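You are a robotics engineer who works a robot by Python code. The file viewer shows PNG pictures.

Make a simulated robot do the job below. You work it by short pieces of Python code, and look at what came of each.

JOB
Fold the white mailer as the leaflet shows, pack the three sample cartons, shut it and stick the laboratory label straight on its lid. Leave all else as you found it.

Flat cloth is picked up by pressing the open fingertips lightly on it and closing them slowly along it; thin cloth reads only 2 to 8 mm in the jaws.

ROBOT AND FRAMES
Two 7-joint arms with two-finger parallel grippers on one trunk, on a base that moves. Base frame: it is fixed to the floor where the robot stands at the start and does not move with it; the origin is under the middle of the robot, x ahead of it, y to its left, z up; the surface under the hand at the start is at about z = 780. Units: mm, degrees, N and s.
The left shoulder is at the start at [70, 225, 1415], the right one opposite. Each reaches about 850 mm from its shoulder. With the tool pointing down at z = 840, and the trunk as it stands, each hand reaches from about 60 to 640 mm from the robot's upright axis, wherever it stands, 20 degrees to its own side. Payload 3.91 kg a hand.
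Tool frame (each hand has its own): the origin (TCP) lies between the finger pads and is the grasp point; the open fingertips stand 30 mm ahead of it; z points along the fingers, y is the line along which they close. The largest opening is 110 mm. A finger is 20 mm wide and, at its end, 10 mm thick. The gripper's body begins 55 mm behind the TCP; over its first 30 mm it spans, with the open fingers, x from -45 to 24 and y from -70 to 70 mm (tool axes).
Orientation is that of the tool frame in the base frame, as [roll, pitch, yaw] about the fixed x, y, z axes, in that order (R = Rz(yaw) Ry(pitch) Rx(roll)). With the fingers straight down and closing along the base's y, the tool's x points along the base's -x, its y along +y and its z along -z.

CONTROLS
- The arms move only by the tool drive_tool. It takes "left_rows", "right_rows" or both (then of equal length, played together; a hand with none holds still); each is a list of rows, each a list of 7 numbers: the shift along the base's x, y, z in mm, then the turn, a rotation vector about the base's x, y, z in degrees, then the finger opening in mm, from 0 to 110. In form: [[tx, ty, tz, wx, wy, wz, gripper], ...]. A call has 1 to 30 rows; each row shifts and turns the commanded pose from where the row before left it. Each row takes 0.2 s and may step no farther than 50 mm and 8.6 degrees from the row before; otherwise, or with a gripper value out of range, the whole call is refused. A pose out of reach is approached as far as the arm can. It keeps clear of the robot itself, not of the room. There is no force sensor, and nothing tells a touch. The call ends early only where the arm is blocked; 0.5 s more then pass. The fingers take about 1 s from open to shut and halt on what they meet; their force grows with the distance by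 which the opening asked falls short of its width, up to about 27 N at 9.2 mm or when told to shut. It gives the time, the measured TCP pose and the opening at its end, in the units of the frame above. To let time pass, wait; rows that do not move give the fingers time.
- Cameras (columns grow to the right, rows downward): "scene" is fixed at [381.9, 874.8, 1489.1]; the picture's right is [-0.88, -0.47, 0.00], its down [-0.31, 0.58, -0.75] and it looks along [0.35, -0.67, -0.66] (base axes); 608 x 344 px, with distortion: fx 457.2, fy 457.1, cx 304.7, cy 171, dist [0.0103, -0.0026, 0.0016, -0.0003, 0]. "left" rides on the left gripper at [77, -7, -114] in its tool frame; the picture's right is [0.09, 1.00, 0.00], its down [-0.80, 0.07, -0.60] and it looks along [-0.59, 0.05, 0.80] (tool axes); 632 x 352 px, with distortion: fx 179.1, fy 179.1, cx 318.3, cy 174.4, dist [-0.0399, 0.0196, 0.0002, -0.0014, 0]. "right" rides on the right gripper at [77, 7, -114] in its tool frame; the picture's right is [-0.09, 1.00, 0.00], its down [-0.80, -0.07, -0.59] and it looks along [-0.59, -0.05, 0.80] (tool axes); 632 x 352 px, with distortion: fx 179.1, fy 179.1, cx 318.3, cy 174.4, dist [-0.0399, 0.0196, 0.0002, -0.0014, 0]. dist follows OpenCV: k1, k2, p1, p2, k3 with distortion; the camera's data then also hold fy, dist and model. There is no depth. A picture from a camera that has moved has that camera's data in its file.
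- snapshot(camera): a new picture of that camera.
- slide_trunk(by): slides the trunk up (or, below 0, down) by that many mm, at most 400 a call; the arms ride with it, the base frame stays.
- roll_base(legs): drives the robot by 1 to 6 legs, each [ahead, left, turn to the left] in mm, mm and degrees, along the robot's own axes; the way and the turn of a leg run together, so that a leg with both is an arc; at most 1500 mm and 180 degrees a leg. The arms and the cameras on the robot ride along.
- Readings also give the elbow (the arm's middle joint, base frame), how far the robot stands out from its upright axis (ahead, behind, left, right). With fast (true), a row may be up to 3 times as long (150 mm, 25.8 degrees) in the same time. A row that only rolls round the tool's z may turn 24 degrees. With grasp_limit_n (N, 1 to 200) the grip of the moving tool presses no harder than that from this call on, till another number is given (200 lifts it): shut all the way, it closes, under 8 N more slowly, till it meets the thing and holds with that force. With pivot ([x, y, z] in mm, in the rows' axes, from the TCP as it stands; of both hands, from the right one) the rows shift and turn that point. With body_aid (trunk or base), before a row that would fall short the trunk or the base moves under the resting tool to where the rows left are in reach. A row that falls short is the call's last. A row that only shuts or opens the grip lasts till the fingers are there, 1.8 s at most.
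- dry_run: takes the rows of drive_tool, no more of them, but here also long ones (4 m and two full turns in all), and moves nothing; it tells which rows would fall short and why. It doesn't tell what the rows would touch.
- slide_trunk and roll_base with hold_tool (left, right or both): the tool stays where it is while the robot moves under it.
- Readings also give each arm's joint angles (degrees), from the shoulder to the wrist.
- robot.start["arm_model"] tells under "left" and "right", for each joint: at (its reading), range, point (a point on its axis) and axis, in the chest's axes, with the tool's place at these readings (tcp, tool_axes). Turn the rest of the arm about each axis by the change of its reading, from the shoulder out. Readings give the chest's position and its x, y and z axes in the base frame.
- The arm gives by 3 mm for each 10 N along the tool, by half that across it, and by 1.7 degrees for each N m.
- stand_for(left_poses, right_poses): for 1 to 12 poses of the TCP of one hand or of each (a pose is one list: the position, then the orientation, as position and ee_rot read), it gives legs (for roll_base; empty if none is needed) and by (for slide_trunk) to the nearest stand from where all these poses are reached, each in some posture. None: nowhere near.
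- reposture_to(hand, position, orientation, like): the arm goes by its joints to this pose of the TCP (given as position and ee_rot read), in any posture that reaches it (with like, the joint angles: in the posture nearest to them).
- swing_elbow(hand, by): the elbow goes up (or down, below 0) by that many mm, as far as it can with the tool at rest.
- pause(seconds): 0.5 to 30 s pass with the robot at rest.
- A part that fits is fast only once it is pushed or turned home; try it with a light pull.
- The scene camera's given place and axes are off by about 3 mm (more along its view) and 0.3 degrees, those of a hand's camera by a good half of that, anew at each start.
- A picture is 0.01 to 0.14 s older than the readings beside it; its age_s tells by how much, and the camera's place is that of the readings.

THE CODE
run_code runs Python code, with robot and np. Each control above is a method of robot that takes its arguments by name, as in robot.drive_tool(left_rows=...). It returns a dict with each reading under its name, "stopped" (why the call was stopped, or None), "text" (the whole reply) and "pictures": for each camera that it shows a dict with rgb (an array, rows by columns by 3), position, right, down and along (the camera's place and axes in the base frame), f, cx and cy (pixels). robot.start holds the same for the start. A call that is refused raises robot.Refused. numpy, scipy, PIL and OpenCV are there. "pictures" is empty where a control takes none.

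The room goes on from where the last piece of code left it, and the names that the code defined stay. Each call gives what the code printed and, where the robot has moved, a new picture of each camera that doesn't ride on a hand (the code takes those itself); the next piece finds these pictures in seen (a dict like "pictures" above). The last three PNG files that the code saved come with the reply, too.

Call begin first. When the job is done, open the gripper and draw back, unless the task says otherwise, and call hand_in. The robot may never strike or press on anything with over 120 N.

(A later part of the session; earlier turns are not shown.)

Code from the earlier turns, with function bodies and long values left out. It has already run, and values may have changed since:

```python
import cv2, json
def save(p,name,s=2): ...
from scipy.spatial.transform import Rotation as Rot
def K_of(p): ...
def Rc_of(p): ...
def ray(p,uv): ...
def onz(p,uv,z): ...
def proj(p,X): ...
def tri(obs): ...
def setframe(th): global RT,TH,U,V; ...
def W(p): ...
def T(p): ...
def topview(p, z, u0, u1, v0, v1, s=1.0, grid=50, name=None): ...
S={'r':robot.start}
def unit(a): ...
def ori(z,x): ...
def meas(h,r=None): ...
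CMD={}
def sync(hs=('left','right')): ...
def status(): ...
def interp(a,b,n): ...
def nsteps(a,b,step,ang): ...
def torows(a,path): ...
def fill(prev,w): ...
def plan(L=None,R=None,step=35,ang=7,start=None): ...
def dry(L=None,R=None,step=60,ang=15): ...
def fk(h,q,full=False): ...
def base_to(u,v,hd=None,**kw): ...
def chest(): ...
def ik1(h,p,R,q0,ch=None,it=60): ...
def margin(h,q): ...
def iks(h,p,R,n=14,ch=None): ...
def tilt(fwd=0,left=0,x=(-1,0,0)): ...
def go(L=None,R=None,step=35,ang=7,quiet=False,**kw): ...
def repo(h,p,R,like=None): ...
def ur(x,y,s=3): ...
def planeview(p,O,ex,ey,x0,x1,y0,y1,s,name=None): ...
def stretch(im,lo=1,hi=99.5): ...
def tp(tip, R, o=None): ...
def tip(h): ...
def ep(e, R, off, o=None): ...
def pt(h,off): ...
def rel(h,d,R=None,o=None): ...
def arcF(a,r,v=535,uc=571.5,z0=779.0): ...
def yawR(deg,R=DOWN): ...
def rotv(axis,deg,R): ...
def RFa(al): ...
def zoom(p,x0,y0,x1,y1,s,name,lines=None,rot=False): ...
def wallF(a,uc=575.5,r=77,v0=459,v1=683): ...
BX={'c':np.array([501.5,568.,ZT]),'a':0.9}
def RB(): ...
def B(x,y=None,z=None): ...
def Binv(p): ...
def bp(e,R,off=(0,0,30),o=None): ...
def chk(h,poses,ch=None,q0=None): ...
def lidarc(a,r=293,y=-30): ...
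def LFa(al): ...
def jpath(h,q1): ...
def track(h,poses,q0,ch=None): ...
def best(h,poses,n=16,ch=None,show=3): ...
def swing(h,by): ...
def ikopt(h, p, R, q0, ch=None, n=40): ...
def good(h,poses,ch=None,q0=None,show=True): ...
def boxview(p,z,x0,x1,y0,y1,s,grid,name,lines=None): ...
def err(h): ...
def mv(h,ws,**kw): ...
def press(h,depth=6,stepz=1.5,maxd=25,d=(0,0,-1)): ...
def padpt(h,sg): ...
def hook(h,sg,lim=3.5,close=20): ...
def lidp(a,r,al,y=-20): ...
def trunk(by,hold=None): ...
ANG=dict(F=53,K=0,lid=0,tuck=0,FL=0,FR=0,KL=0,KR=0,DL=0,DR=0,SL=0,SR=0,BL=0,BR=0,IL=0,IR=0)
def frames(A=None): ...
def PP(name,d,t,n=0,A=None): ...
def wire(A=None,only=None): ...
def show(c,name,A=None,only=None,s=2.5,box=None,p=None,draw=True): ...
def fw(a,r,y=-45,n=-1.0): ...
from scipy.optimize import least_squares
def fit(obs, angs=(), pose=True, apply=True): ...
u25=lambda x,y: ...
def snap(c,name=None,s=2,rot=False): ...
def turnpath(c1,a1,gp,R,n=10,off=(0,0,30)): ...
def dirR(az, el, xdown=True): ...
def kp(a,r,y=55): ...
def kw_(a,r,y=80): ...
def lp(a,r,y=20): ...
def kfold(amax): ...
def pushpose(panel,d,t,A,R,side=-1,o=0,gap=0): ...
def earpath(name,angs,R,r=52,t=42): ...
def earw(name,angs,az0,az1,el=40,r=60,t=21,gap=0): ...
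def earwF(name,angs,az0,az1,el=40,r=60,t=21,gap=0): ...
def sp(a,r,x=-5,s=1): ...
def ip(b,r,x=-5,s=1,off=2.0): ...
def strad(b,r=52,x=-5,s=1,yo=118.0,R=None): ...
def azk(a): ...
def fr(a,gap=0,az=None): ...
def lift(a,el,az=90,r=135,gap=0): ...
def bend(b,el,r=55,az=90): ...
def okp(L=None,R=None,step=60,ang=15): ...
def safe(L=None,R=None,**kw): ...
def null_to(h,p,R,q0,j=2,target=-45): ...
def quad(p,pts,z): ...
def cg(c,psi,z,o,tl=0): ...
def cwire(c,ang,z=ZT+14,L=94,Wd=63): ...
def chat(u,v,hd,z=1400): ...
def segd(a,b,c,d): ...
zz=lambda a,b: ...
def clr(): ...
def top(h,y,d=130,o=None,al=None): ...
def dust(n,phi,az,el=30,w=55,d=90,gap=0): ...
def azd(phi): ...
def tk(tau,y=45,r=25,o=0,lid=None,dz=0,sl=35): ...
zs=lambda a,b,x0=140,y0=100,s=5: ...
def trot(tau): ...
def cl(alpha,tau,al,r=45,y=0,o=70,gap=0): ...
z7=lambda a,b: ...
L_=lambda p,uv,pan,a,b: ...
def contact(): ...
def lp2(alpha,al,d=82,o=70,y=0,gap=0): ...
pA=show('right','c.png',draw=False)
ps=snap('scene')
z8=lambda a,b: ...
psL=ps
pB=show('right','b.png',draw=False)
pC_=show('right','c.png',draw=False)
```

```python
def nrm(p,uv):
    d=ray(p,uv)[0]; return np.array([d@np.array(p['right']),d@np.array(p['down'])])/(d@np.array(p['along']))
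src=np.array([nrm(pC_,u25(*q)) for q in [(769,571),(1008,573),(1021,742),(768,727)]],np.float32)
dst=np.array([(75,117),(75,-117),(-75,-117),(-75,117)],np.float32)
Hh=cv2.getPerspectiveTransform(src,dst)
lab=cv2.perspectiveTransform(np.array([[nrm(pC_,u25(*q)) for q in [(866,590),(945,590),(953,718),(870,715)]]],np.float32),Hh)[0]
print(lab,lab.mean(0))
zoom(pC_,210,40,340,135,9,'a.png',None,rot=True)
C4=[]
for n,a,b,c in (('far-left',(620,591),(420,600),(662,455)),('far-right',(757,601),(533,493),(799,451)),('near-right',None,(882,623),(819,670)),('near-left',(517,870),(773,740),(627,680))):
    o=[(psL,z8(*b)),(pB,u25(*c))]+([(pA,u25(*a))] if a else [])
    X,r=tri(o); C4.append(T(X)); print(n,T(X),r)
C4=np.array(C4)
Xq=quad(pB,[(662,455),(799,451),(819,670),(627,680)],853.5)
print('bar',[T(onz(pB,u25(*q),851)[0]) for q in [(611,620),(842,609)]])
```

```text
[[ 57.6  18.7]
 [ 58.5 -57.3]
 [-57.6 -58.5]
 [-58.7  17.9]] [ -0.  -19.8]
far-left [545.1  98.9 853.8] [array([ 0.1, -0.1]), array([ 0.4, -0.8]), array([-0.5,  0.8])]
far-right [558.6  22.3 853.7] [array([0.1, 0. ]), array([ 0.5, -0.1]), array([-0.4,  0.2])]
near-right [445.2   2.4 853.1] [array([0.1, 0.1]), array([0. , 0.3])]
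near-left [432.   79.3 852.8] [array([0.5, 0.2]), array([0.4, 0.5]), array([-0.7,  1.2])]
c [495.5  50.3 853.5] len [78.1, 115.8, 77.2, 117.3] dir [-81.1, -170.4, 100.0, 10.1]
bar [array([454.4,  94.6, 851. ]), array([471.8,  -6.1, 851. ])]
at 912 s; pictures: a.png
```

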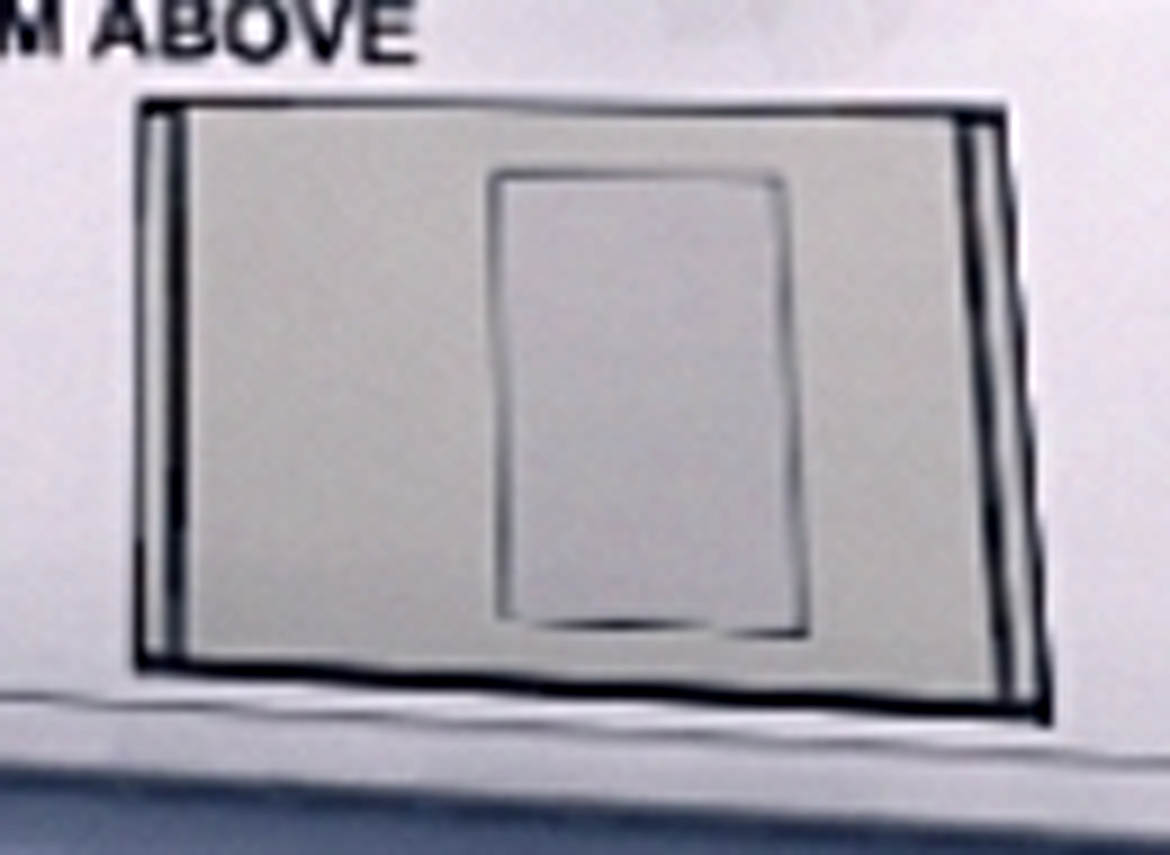

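```python
LA=9.9; eL=np.array([np.cos(np.radians(LA)),np.sin(np.radians(LA)),0]); fL=np.array([-eL[1],eL[0],0]); nearL=np.array([438.5,40.8,853.2])
def hor(az):
    a=np.radians(az); return ori((np.cos(a),np.sin(a),0),(np.sin(a),-np.cos(a),0))
SL_=25
Rg=hor(LA+SL_); tipg=nearL+eL*15
def lg(back,o,dz=0): return ep(tipg-Rg[:,2]*back+[0,0,dz],Rg,(0,0,30),o)
from scipy.spatial.transform import Slerp
def sl(R0,R1,t): return Slerp([0,1],Rot.from_matrix([R0,R1]))(t).as_matrix()
R0=CMD['right'][1]
ws=[(np.array([520,-60,1000.]),R0,40),(np.array([420,-40,970.]),sl(R0,Rg,0.5),30),lg(70,30,60),lg(50,30),lg(0,30)]
print(okp(R=ws))
g=good('right',ws,q0=S['r']['right_joint angles'])
for w,(m,q) in zip(ws,g):
    c,C=chest(); print(np.round(c+C@fk('right',q,True)[2][3]))
```

```text
True
right 25 [ 20.  80. -56. 119. -22. -31.  90.]
right 30 [-23.  70. -57. 114.  53.  -5.  -1.]
right 38 [-28.  49. -45.  82.  44.  49. -45.]
right 32 [-20.  37. -44.  65.  37.  56. -47.]
right 36 [-14.  35. -46.  65.  33.  52. -50.]
[ 182. -278. 1341.]
[ 114. -262. 1288.]
[  66. -204. 1211.]
[  79. -155. 1163.]
[ 100. -147. 1152.]
at 912 s; pictures: scene
```

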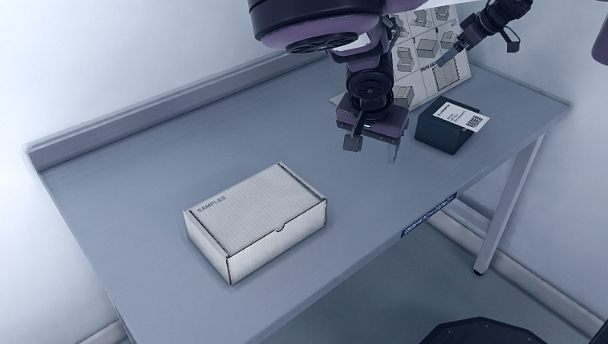

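```python
safe(R=[(np.array([590,-90,975.]),R0,40)],quiet=True)
base_to(60,285)
R0=CMD['right'][1]
ws=[(np.array([500,-20,990.]),R0,40),(np.array([420,-20,965.]),sl(R0,Rg,0.5),30),lg(70,30,60),lg(50,30)]
for w in ws:
    safe(R=[w],step=25,quiet=True); print(T(S['r']['right_elbow']) if 'right_elbow' in S['r'] else '')
status()
sync(['right']); CMD['right'][2]=30
safe(R=[lg(35,30)],quiet=True)
Lw=[np.r_[C4,C4[:1]]]
pr=snap('right'); zoom(pr,0,0,632,352,2.5,'c.png',Lw,rot=True)
```

```text
base [ 58.6 286.6] -20.8 None
[ 186.6 -230.7 1371.3]
[ 182.4 -218.8 1312.1]
[ 130.9 -167.2 1208. ]
[ 119.4 -100.7 1148.4]
left p [436.2 480.7 988.3] err [ 2.8 -2.3  1. ] rot [0.1 0.  0.2] z [0.12, -0.31, -0.94] x [-0.33, 0.88, -0.34] o 60.2 
   q [87.1, 64.9, -122.7, 119.5, -39.9, -10.5, 65.5] elb [ 274.3  775.1 1382.1]
right p [387.7  -4.1 852.1] err [ 0.1 -1.7 -1.1] rot [-0.1  0.1 -0.1] z [0.82, 0.57, -0.0] x [0.57, -0.82, -0.0] o 30.5 
   q [-4.9, 36.1, -68.9, 43.3, 73.1, 50.3, -11.9] elb [ 119.4 -100.7 1148.4]
t 921.4 stopped None chest [  65.2  286.5 1401.8]
at 922 s; pictures: scene, c.png
```

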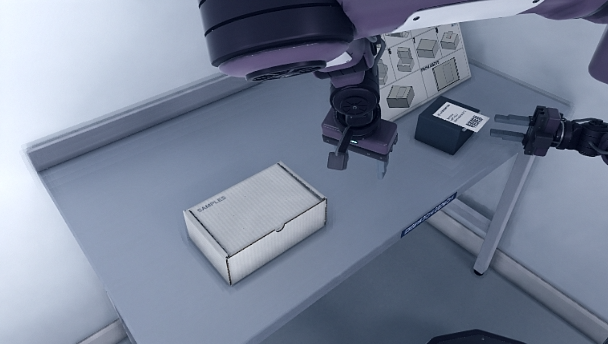

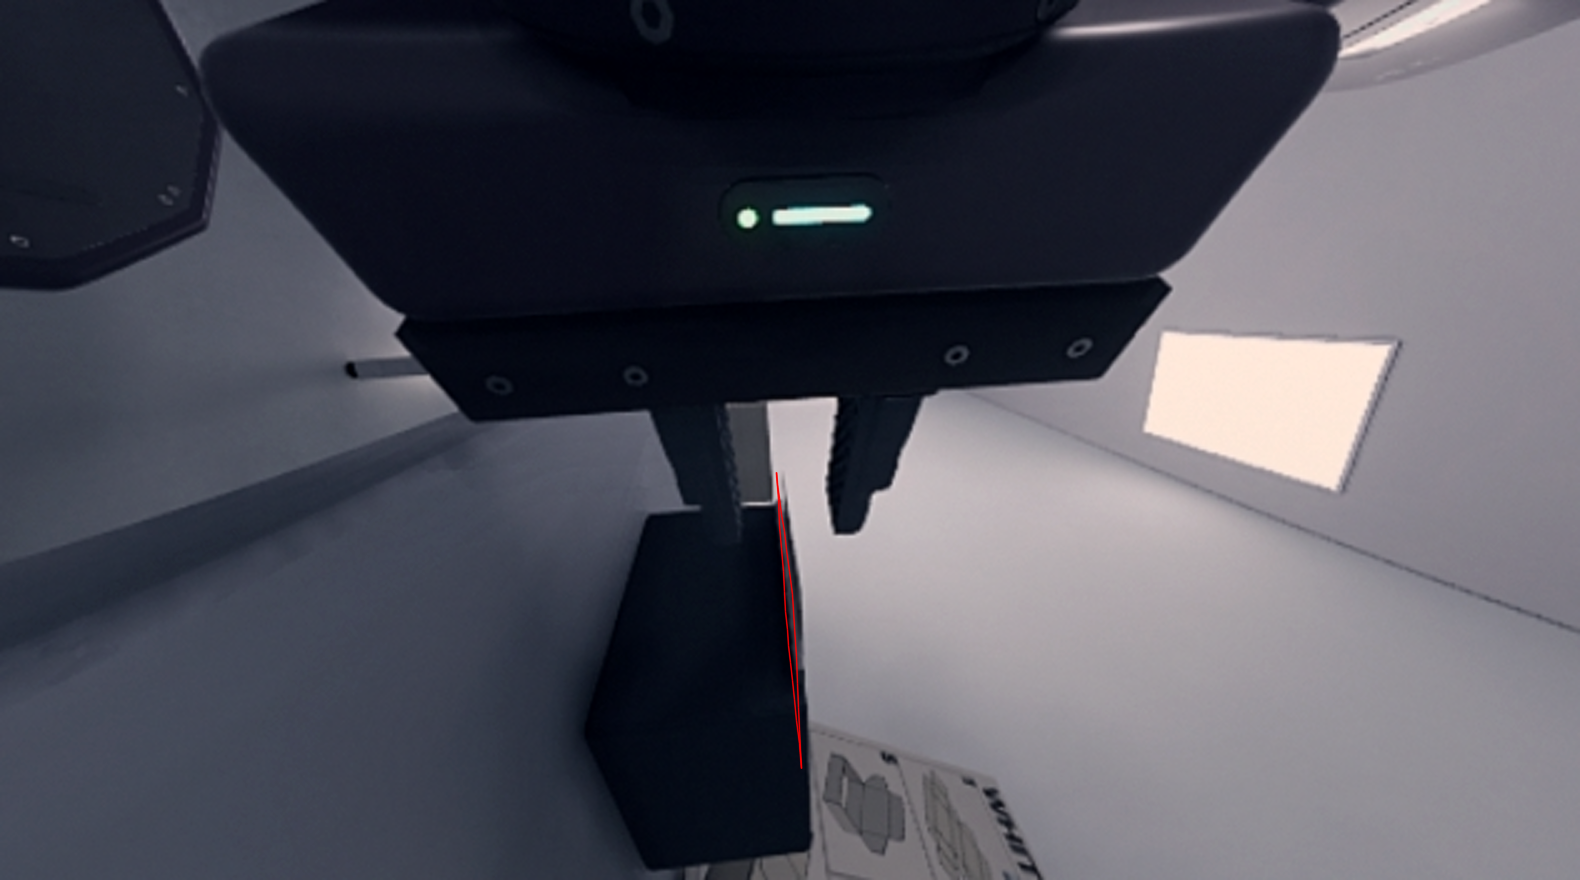

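```python
status()
ps=snap('scene'); pr=snap('right'); pl=snap('left')
from PIL import Image
Image.fromarray(ps['rgb']).resize((1216,688),Image.LANCZOS).save('s.png')
Image.fromarray(pr['rgb']).resize((1264,704),Image.LANCZOS).save('r.png')
Image.fromarray(pl['rgb']).resize((1264,704),Image.LANCZOS).save('l.png')
```

```text
left p [436.4 480.5 988.2] err [ 3.  -2.6  0.9] rot [0.1 0.  0.2] z [0.12, -0.31, -0.94] x [-0.33, 0.88, -0.34] o 60.2 
   q [87.0, 64.8, -122.8, 119.4, -39.8, -10.5, 65.5] elb [ 274.3  775.1 1382.1]
right p [399.9   4.3 852.6] err [-0.  -1.9 -0.6] rot [-0.1  0.3 -0.2] z [0.82, 0.57, -0.01] x [0.57, -0.82, -0.0] o 30.5 
   q [-4.2, 36.9, -68.7, 46.6, 69.1, 49.2, -15.8] elb [ 120.4 -104.8 1149.9]
t 922.1 stopped None chest [  65.2  286.4 1400.7]
at 922 s; pictures: s.png, r.png, l.png
```

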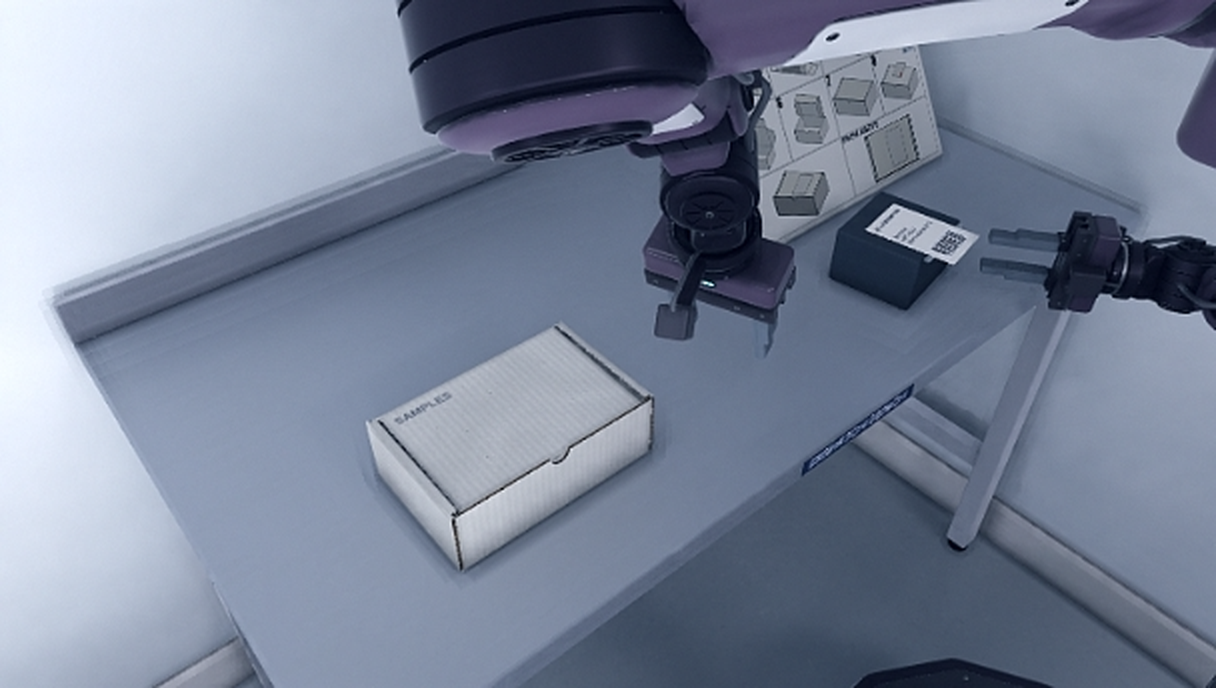

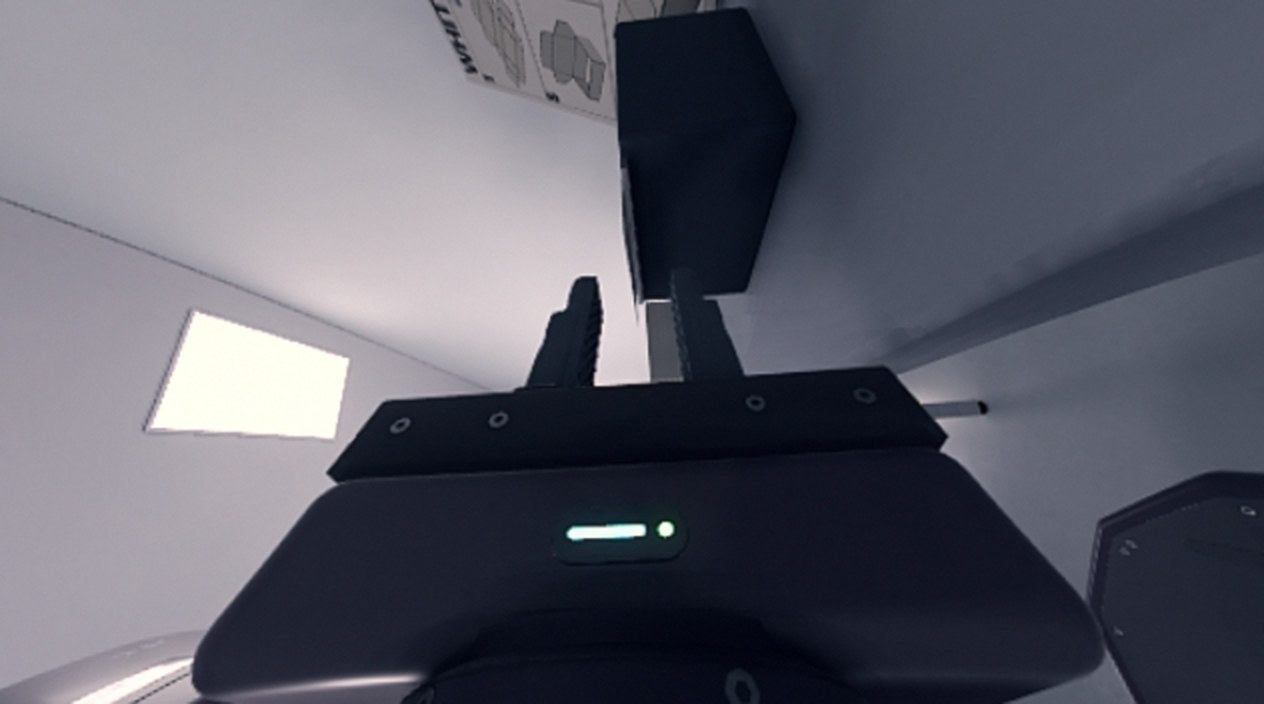

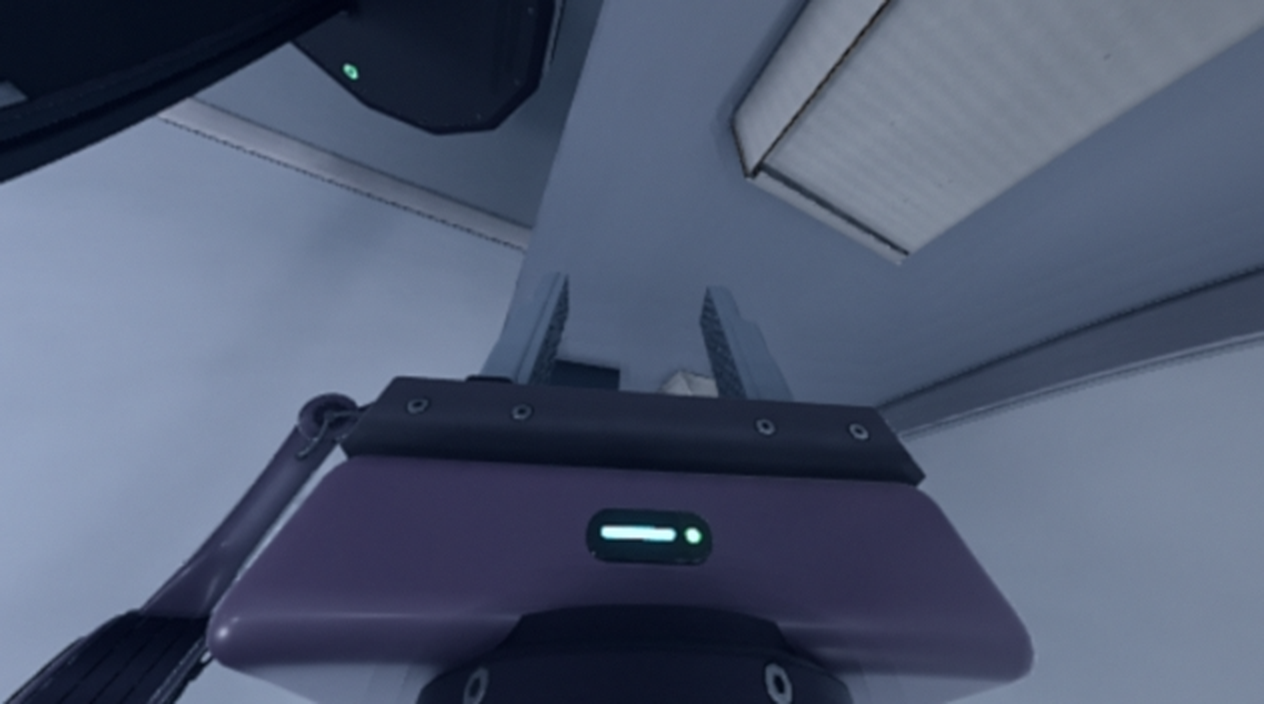

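```python
print(BX, ANG)
def boxwire(zt=80.5):
    c=[(75,117),(75,-117),(-75,-117),(-75,117),(75,117)]
    L=[[B((x,y,zt)) for x,y in c],[B((x,y,0)) for x,y in c[2:]]]
    L+=[[B((x,y,0)),B((x,y,zt))] for x,y in c[2:]]
    return L
zoom(ps,170,145,340,295,7.5,'a.png')
zoom(ps,170,145,340,295,7.5,'b.png',boxwire())
zoom(ps,370,20,490,160,7,'c.png')
```

```text
{'c': array([579.2, 613.2, 780.5]), 'a': np.float64(-1.1956759503374472)} {'F': 90, 'K': 90, 'lid': 91, 'tuck': 90, 'FL': 90, 'FR': 90, 'KL': 90, 'KR': 90, 'DL': 90, 'DR': 93, 'SL': 90, 'SR': 90, 'BL': 90, 'BR': 90, 'IL': 90, 'IR': 90}
at 922 s; pictures: a.png, b.png, c.png
```

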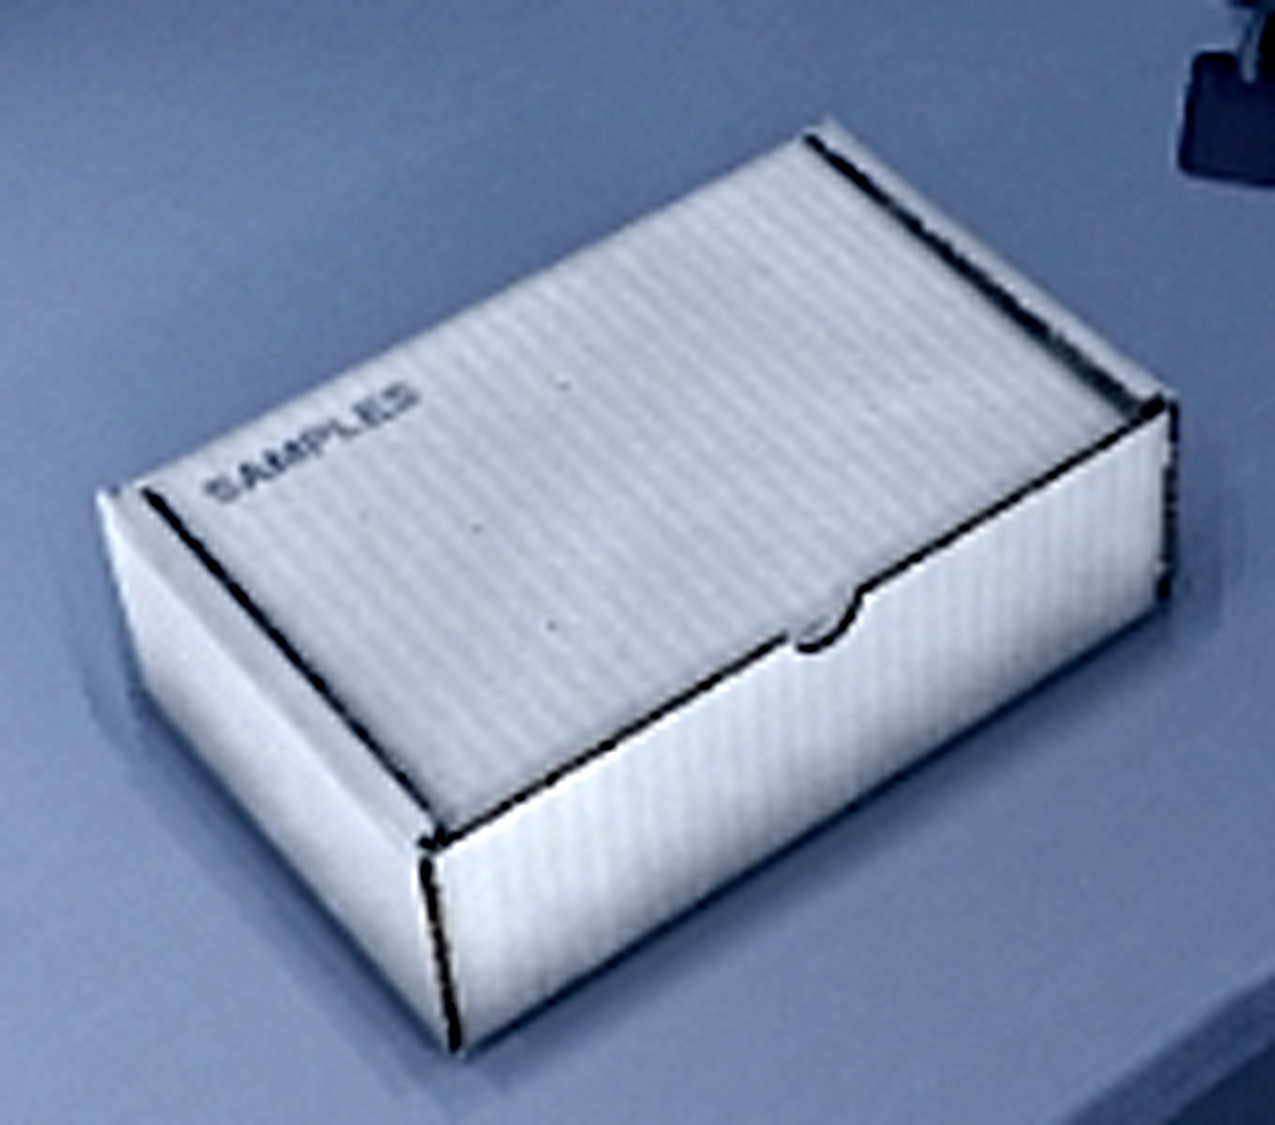

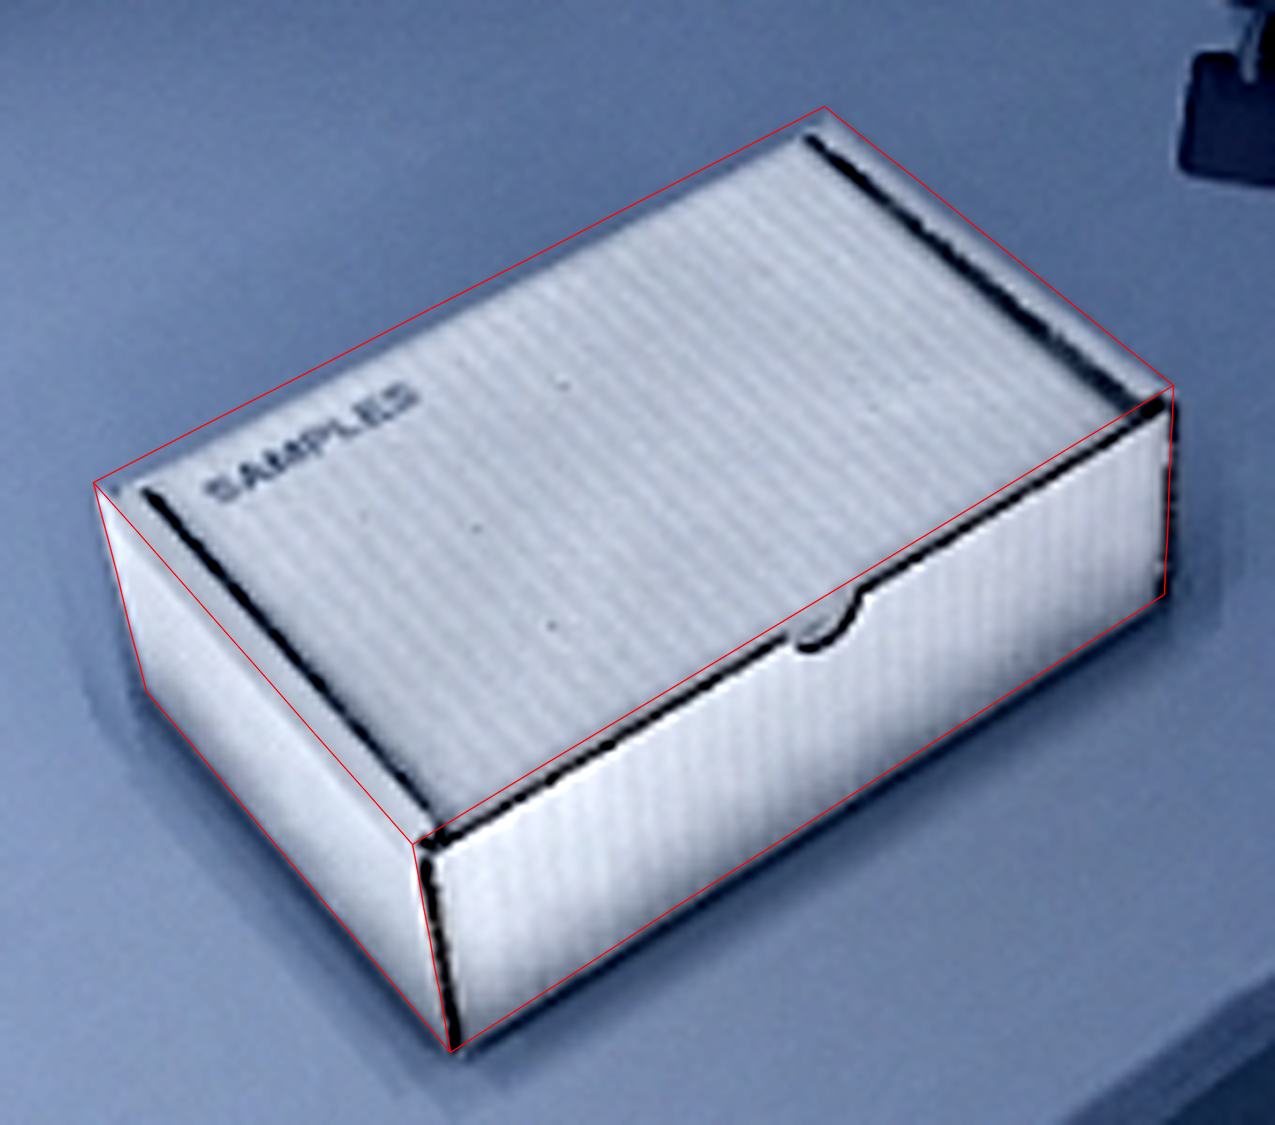

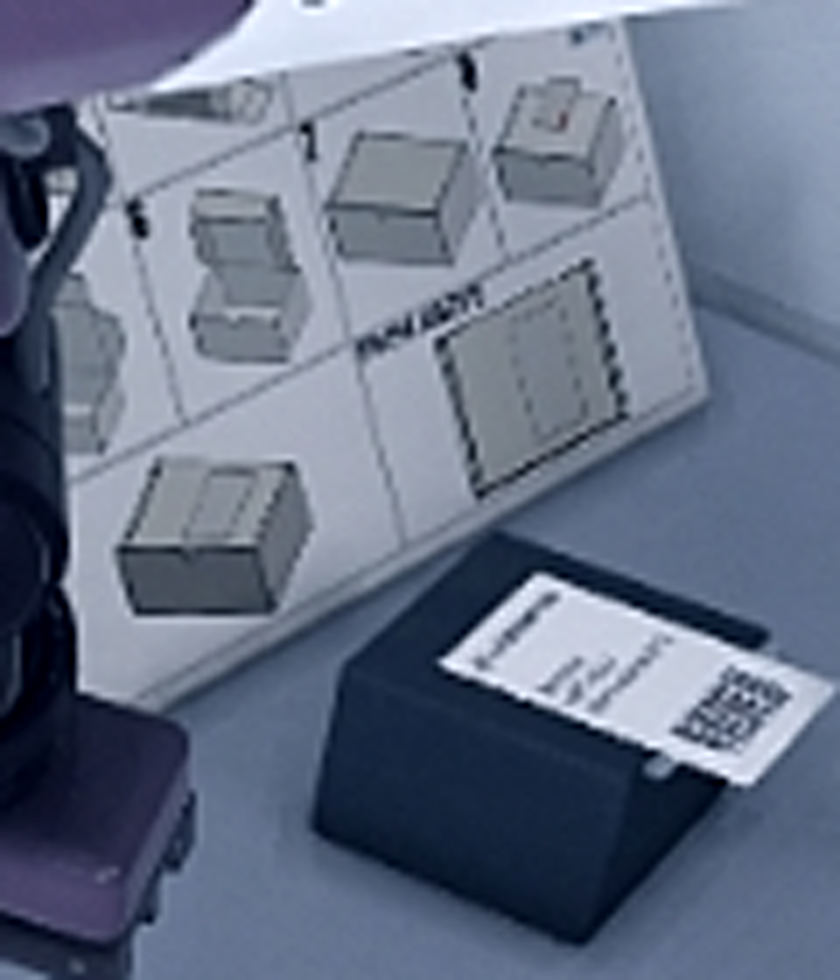

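```python
def fitbox(p,pts,zt=80.5):
    P3={'flt':(-75,117,zt),'frt':(-75,-117,zt),'flb':(-75,117,0),'frb':(-75,-117,0),'blt':(75,117,zt),'brt':(75,-117,zt),'blb':(75,117,0)}
    c0=BX['c'].copy();a0=BX['a']
    def f(x):
        BX['c']=c0+[x[0],x[1],0];BX['a']=a0+x[2]
        return np.concatenate([proj(p,W(B(P3[k])))[0]-np.array(v) for k,v in pts.items()])
    s=least_squares(f,np.zeros(3)); r=f(s.x); print(BX, np.round(r,1))
fitbox(ps,{'flt':z7(424,850),'frt':z7(1172,400),'flb':z7(457,1055),'frb':z7(1168,599),'blt':z7(98,495),'brt':z7(828,118)})
zoom(ps,170,145,340,295,7.5,'b.png',boxwire())
print(tipg, nearL, LA)
sync(['right']); CMD['right'][2]=30
r=safe(R=[lg(15,30,0.8)])
pr=snap('right'); ps=snap('scene')
zoom(pr,250,50,420,220,6,'a.png',[list(C4)+[C4[0]]])
zoom(ps,400,70,570,190,7,'c.png',[list(C4)+[C4[0]]])
```

```text
{'c': array([576.2, 613.9, 780.5]), 'a': np.float64(-0.9937855931421299)} [-0.7  0.6  0.9 -1.1 -0.1  0.9  0.2  0.1 -0.2 -0.5 -0.1 -0.8]
[453.3  43.4 853.2] [438.5  40.8 853.2] 9.9
left p [435.9 480.4 988.4] err [ 2.5 -2.7  1.1] rot [0.2 0.1 0. ] z [0.12, -0.31, -0.94] x [-0.32, 0.88, -0.34] o 60.2 
   q [87.0, 64.9, -122.8, 119.5, -39.8, -10.5, 65.5] elb [ 274.3  775.1 1382.1]
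right p [415.   22.  854.3] err [-1.4  4.3  0.3] rot [ 0.  -0.2  0.3] z [0.82, 0.58, 0.0] x [0.58, -0.82, 0.0] o 30.5 
   q [-1.9, 36.8, -70.8, 48.1, 67.3, 47.3, -17.9] elb [ 129.6 -103.7 1149.7]
t 922.9 stopped None chest [  65.   286.2 1400.7]
at 923 s; pictures: scene, b.png, a.png, c.png
```

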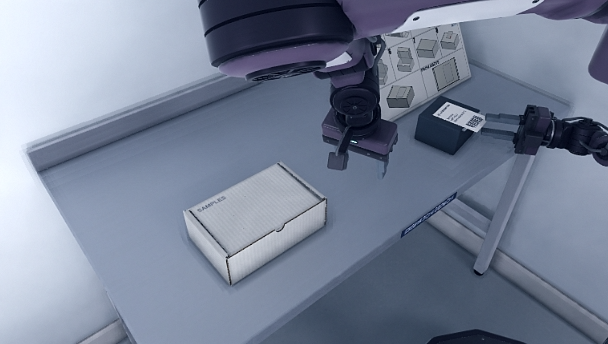

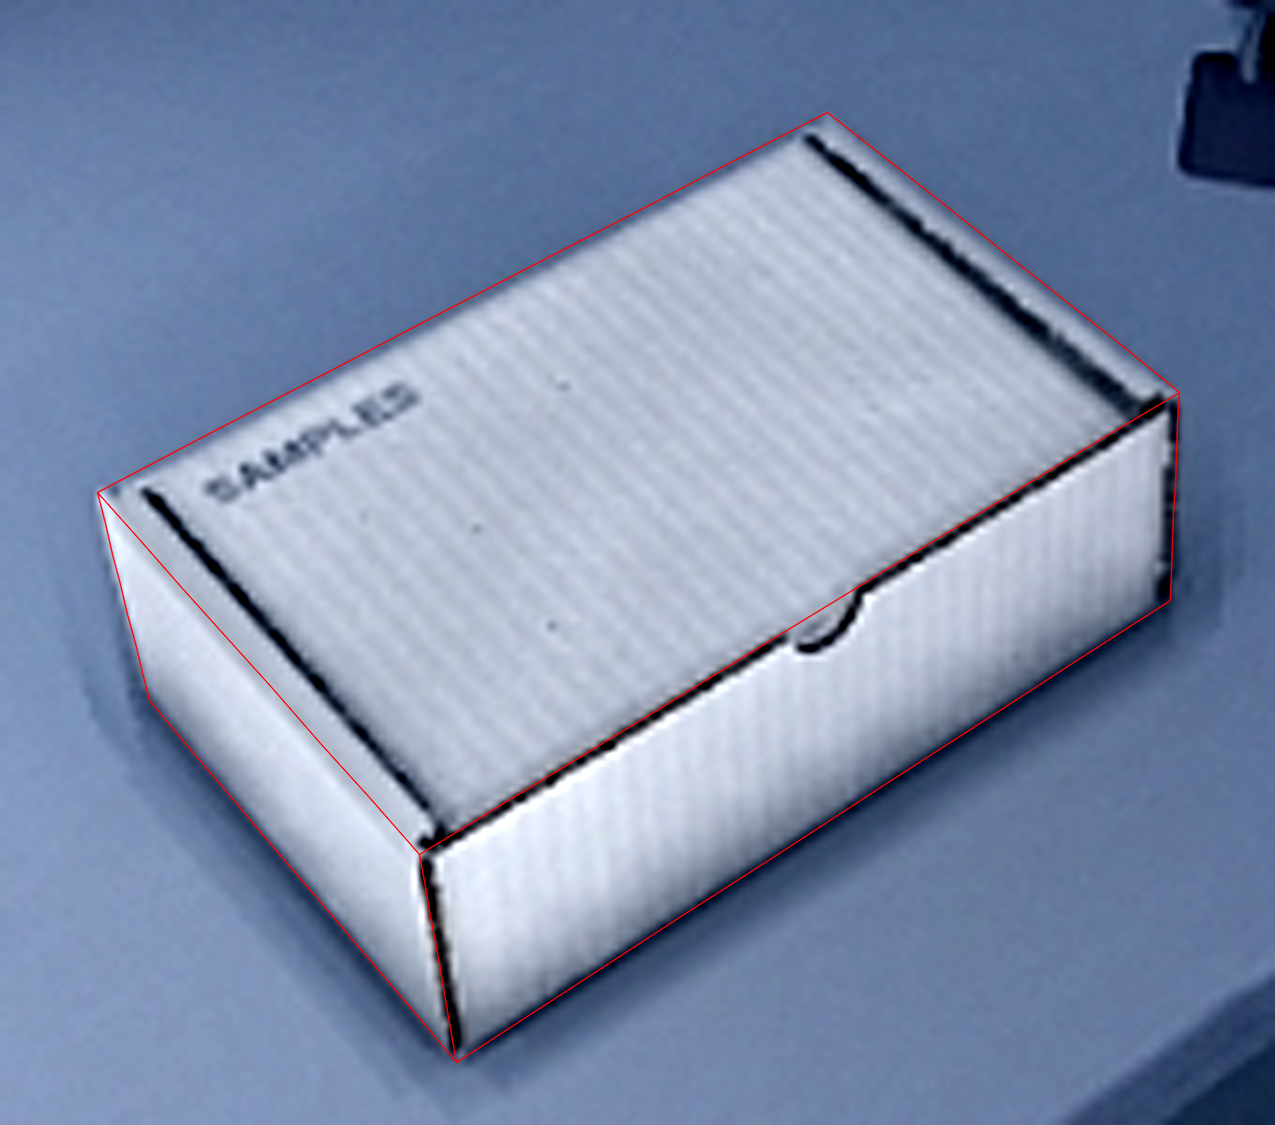

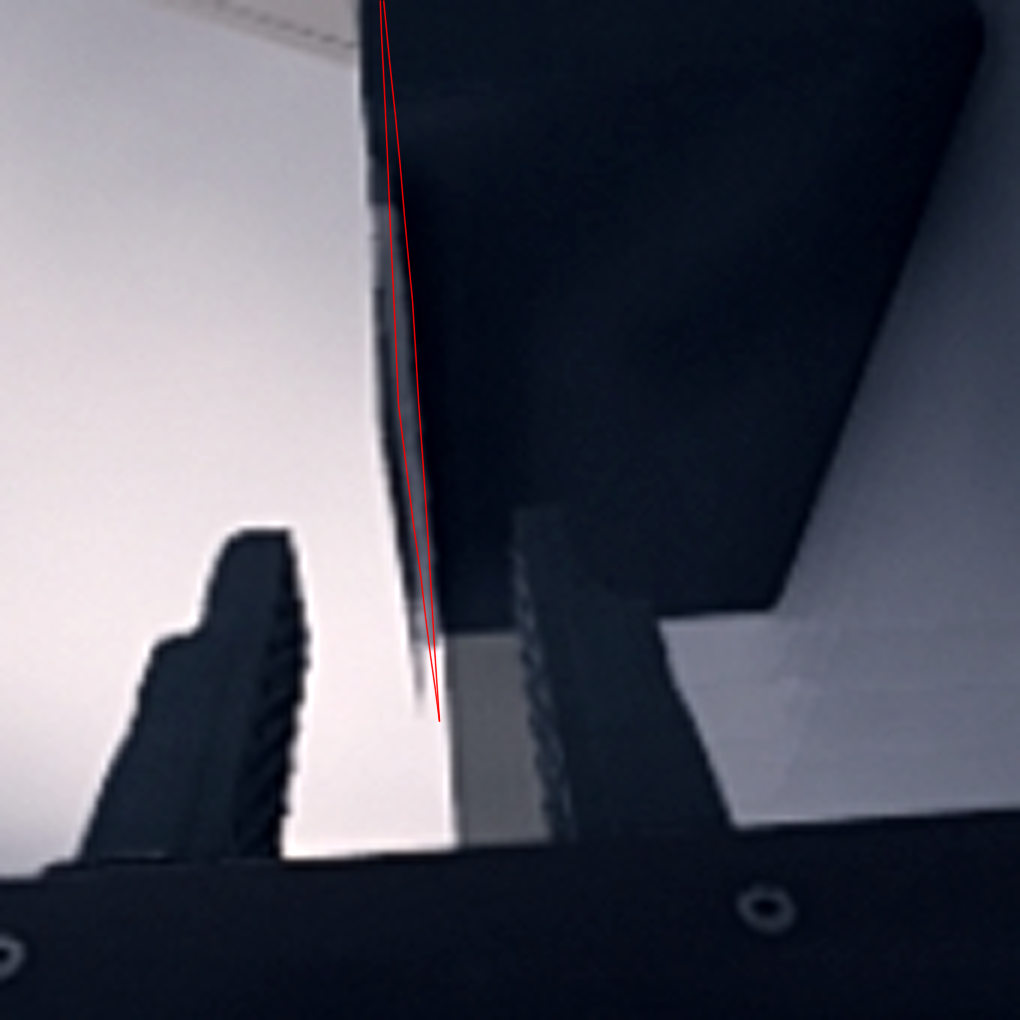

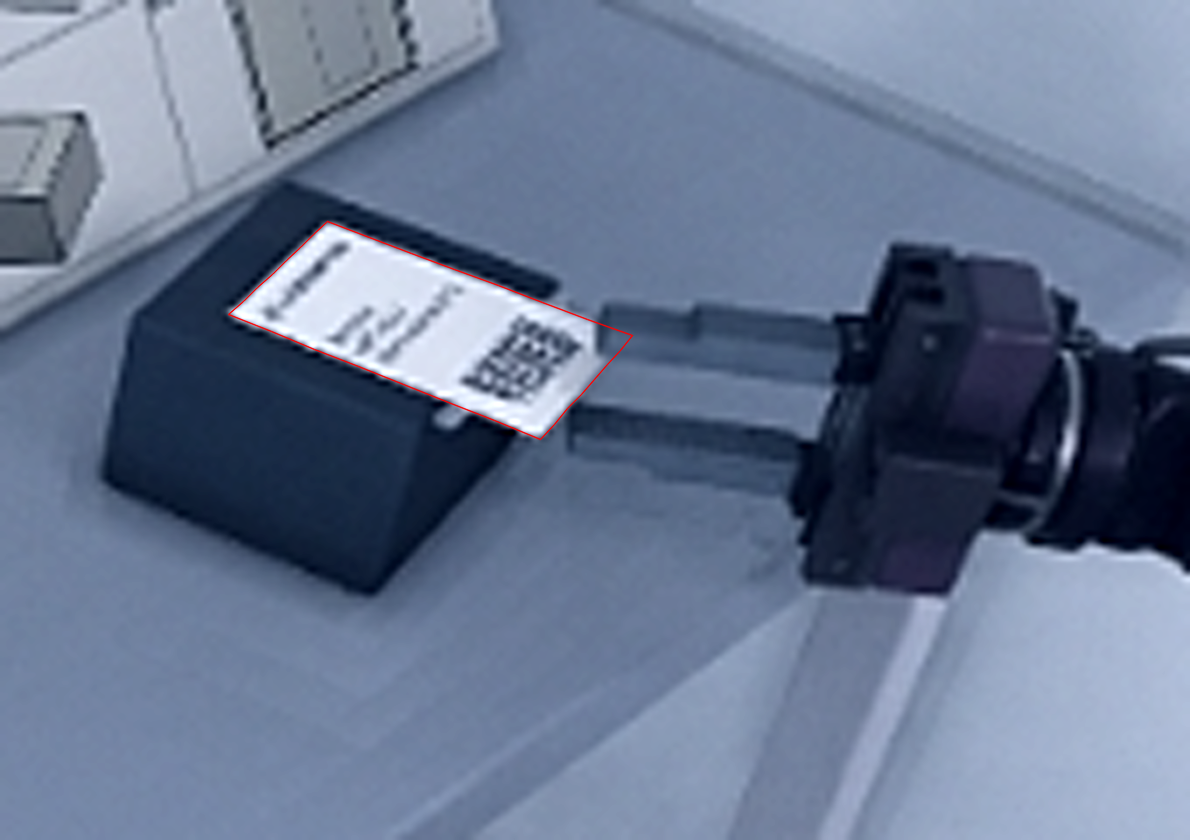

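```python
sync(['right']); CMD['right'][2]=30
r=safe(R=[lg(0,30,1.0)],step=8)
print(tip('right'), tipg)
pr=snap('right'); ps=snap('scene')
zoom(pr,250,50,420,220,6,'a.png',[list(C4)+[C4[0]]])
zoom(ps,400,70,570,190,7,'c.png',[list(C4)+[C4[0]]])
```

```text
left p [436.2 480.4 988.3] err [ 2.8 -2.7  1. ] rot [0.1 0.  0.1] z [0.12, -0.32, -0.94] x [-0.33, 0.88, -0.34] o 60.2 
   q [87.0, 64.8, -122.8, 119.5, -39.8, -10.5, 65.5] elb [ 274.3  775.1 1382.1]
right p [429.9  23.8 854.3] err [ 1.3 -2.5  0.1] rot [-0.1 -0.3 -0.2] z [0.82, 0.57, 0.0] x [0.57, -0.82, 0.0] o 30.5 
   q [-0.3, 36.1, -70.9, 47.6, 65.7, 46.4, -18.4] elb [ 137.1  -99.9 1147.1]
t 923.8 stopped None chest [  65.3  286.2 1400.7]
[454.6  40.8 854.4] [453.3  43.4 853.2]
at 924 s; pictures: scene, a.png, c.png
```

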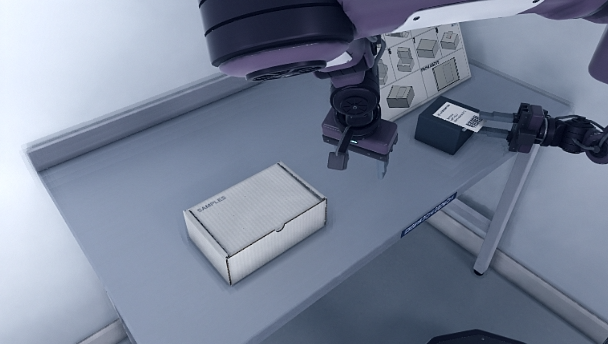

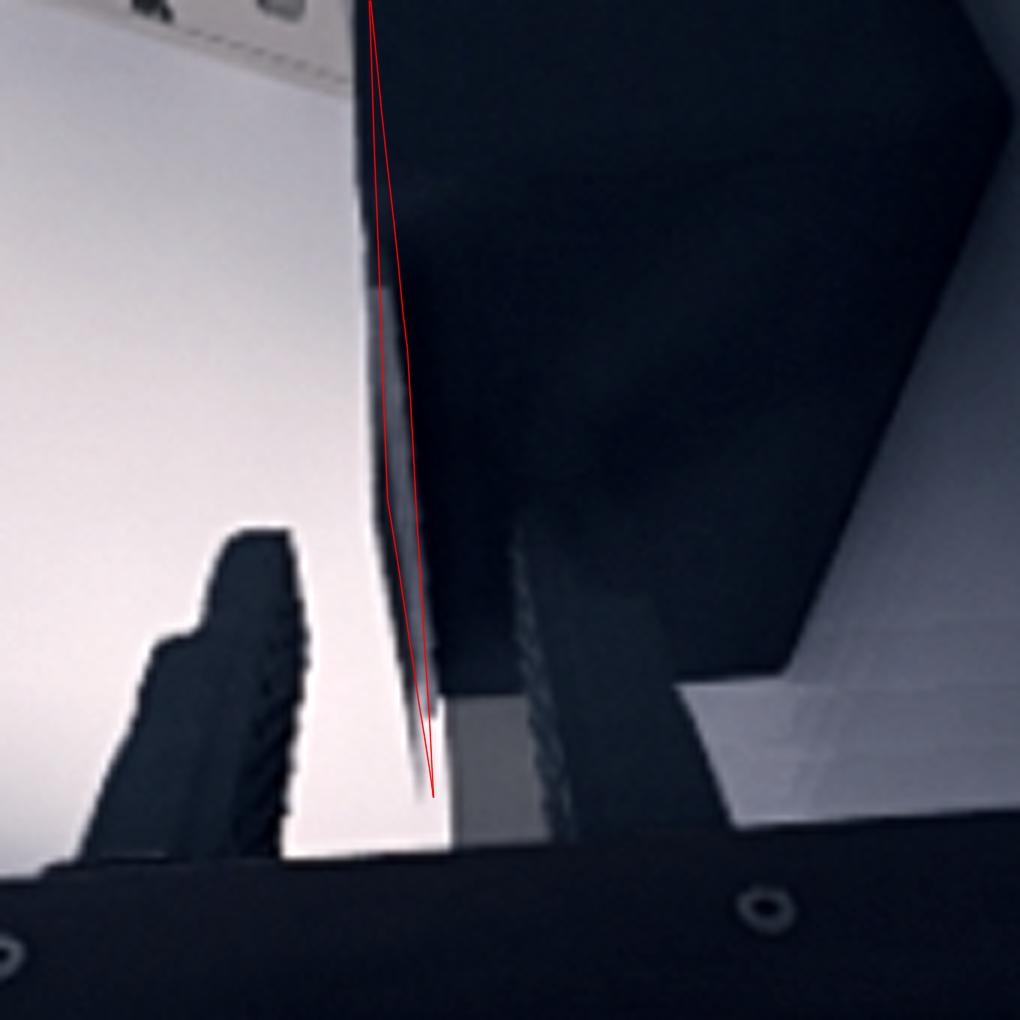

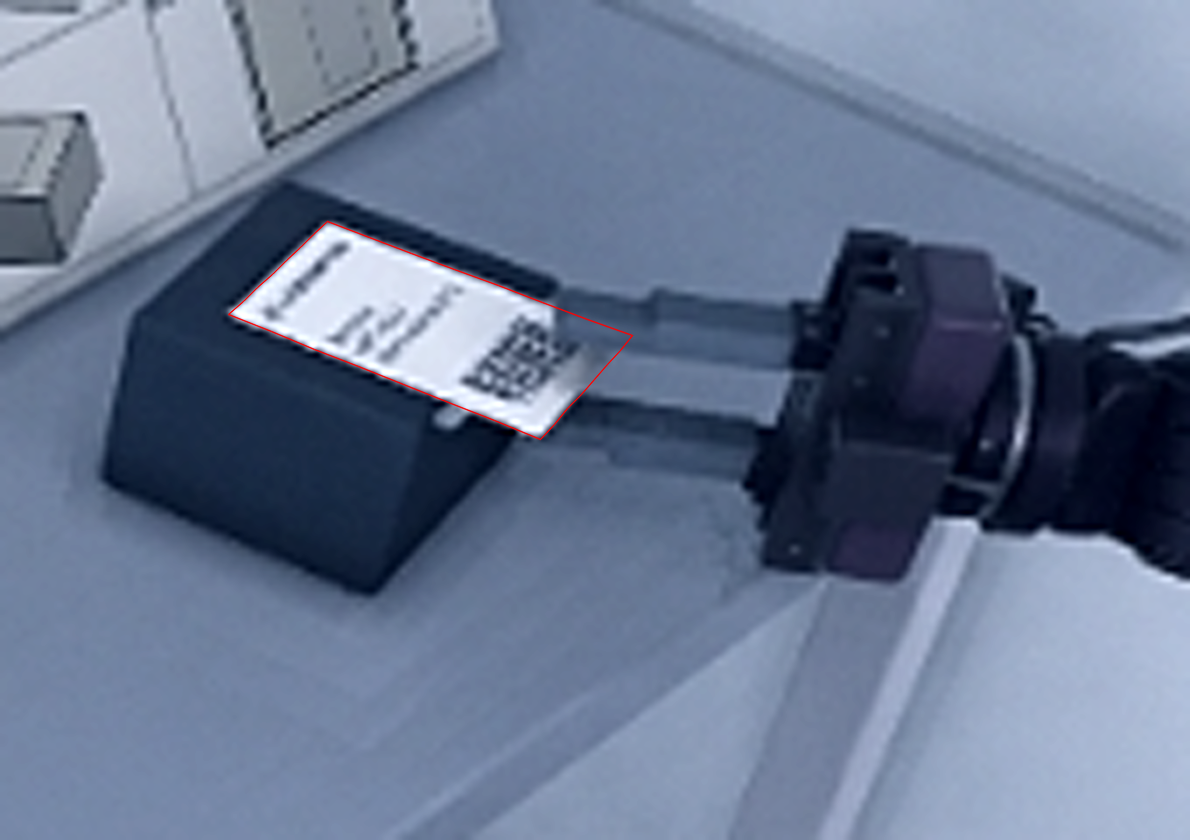

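```python
p,R,o=CMD['right']
r=go(R=[(p,R,8)],quiet=True); 
pr=snap('right'); zoom(pr,250,50,420,220,6,'b.png')
r=go(R=[(p,R,0)],quiet=True); r=robot.pause(seconds=0.6); S['r']=r; status()
pr=snap('right'); ps=snap('scene')
zoom(pr,250,50,420,220,6,'a.png')
zoom(ps,400,70,570,190,7,'c.png',[list(C4)+[C4[0]]])
PG,RG,_=meas('right'); print(PG,RG)
```

```text
left p [435.8 480.6 988.3] err [ 2.5 -2.5  1. ] rot [0.1 0.  0.1] z [0.12, -0.32, -0.94] x [-0.33, 0.88, -0.34] o 60.2 
   q [87.0, 64.8, -122.7, 119.3, -39.8, -10.4, 65.5] elb [ 273.3  774.9 1383.7]
right p [431.3  24.6 855.7] err [ 2.7 -1.6  1.5] rot [ 0.1 -0.3 -0.2] z [0.82, 0.57, 0.01] x [0.57, -0.82, 0.0] o 0.2 
   q [-0.3, 36.3, -70.9, 47.8, 65.7, 46.3, -18.4] elb [ 135.7 -104.2 1148.6]
t 925.9 stopped None chest [  63.9  287.3 1401.2]
[431.3  24.6 855.7] [[ 0.6  0.   0.8]
 [-0.8  0.   0.6]
 [ 0.  -1.   0. ]]
at 926 s; pictures: scene, b.png, a.png, c.png
```

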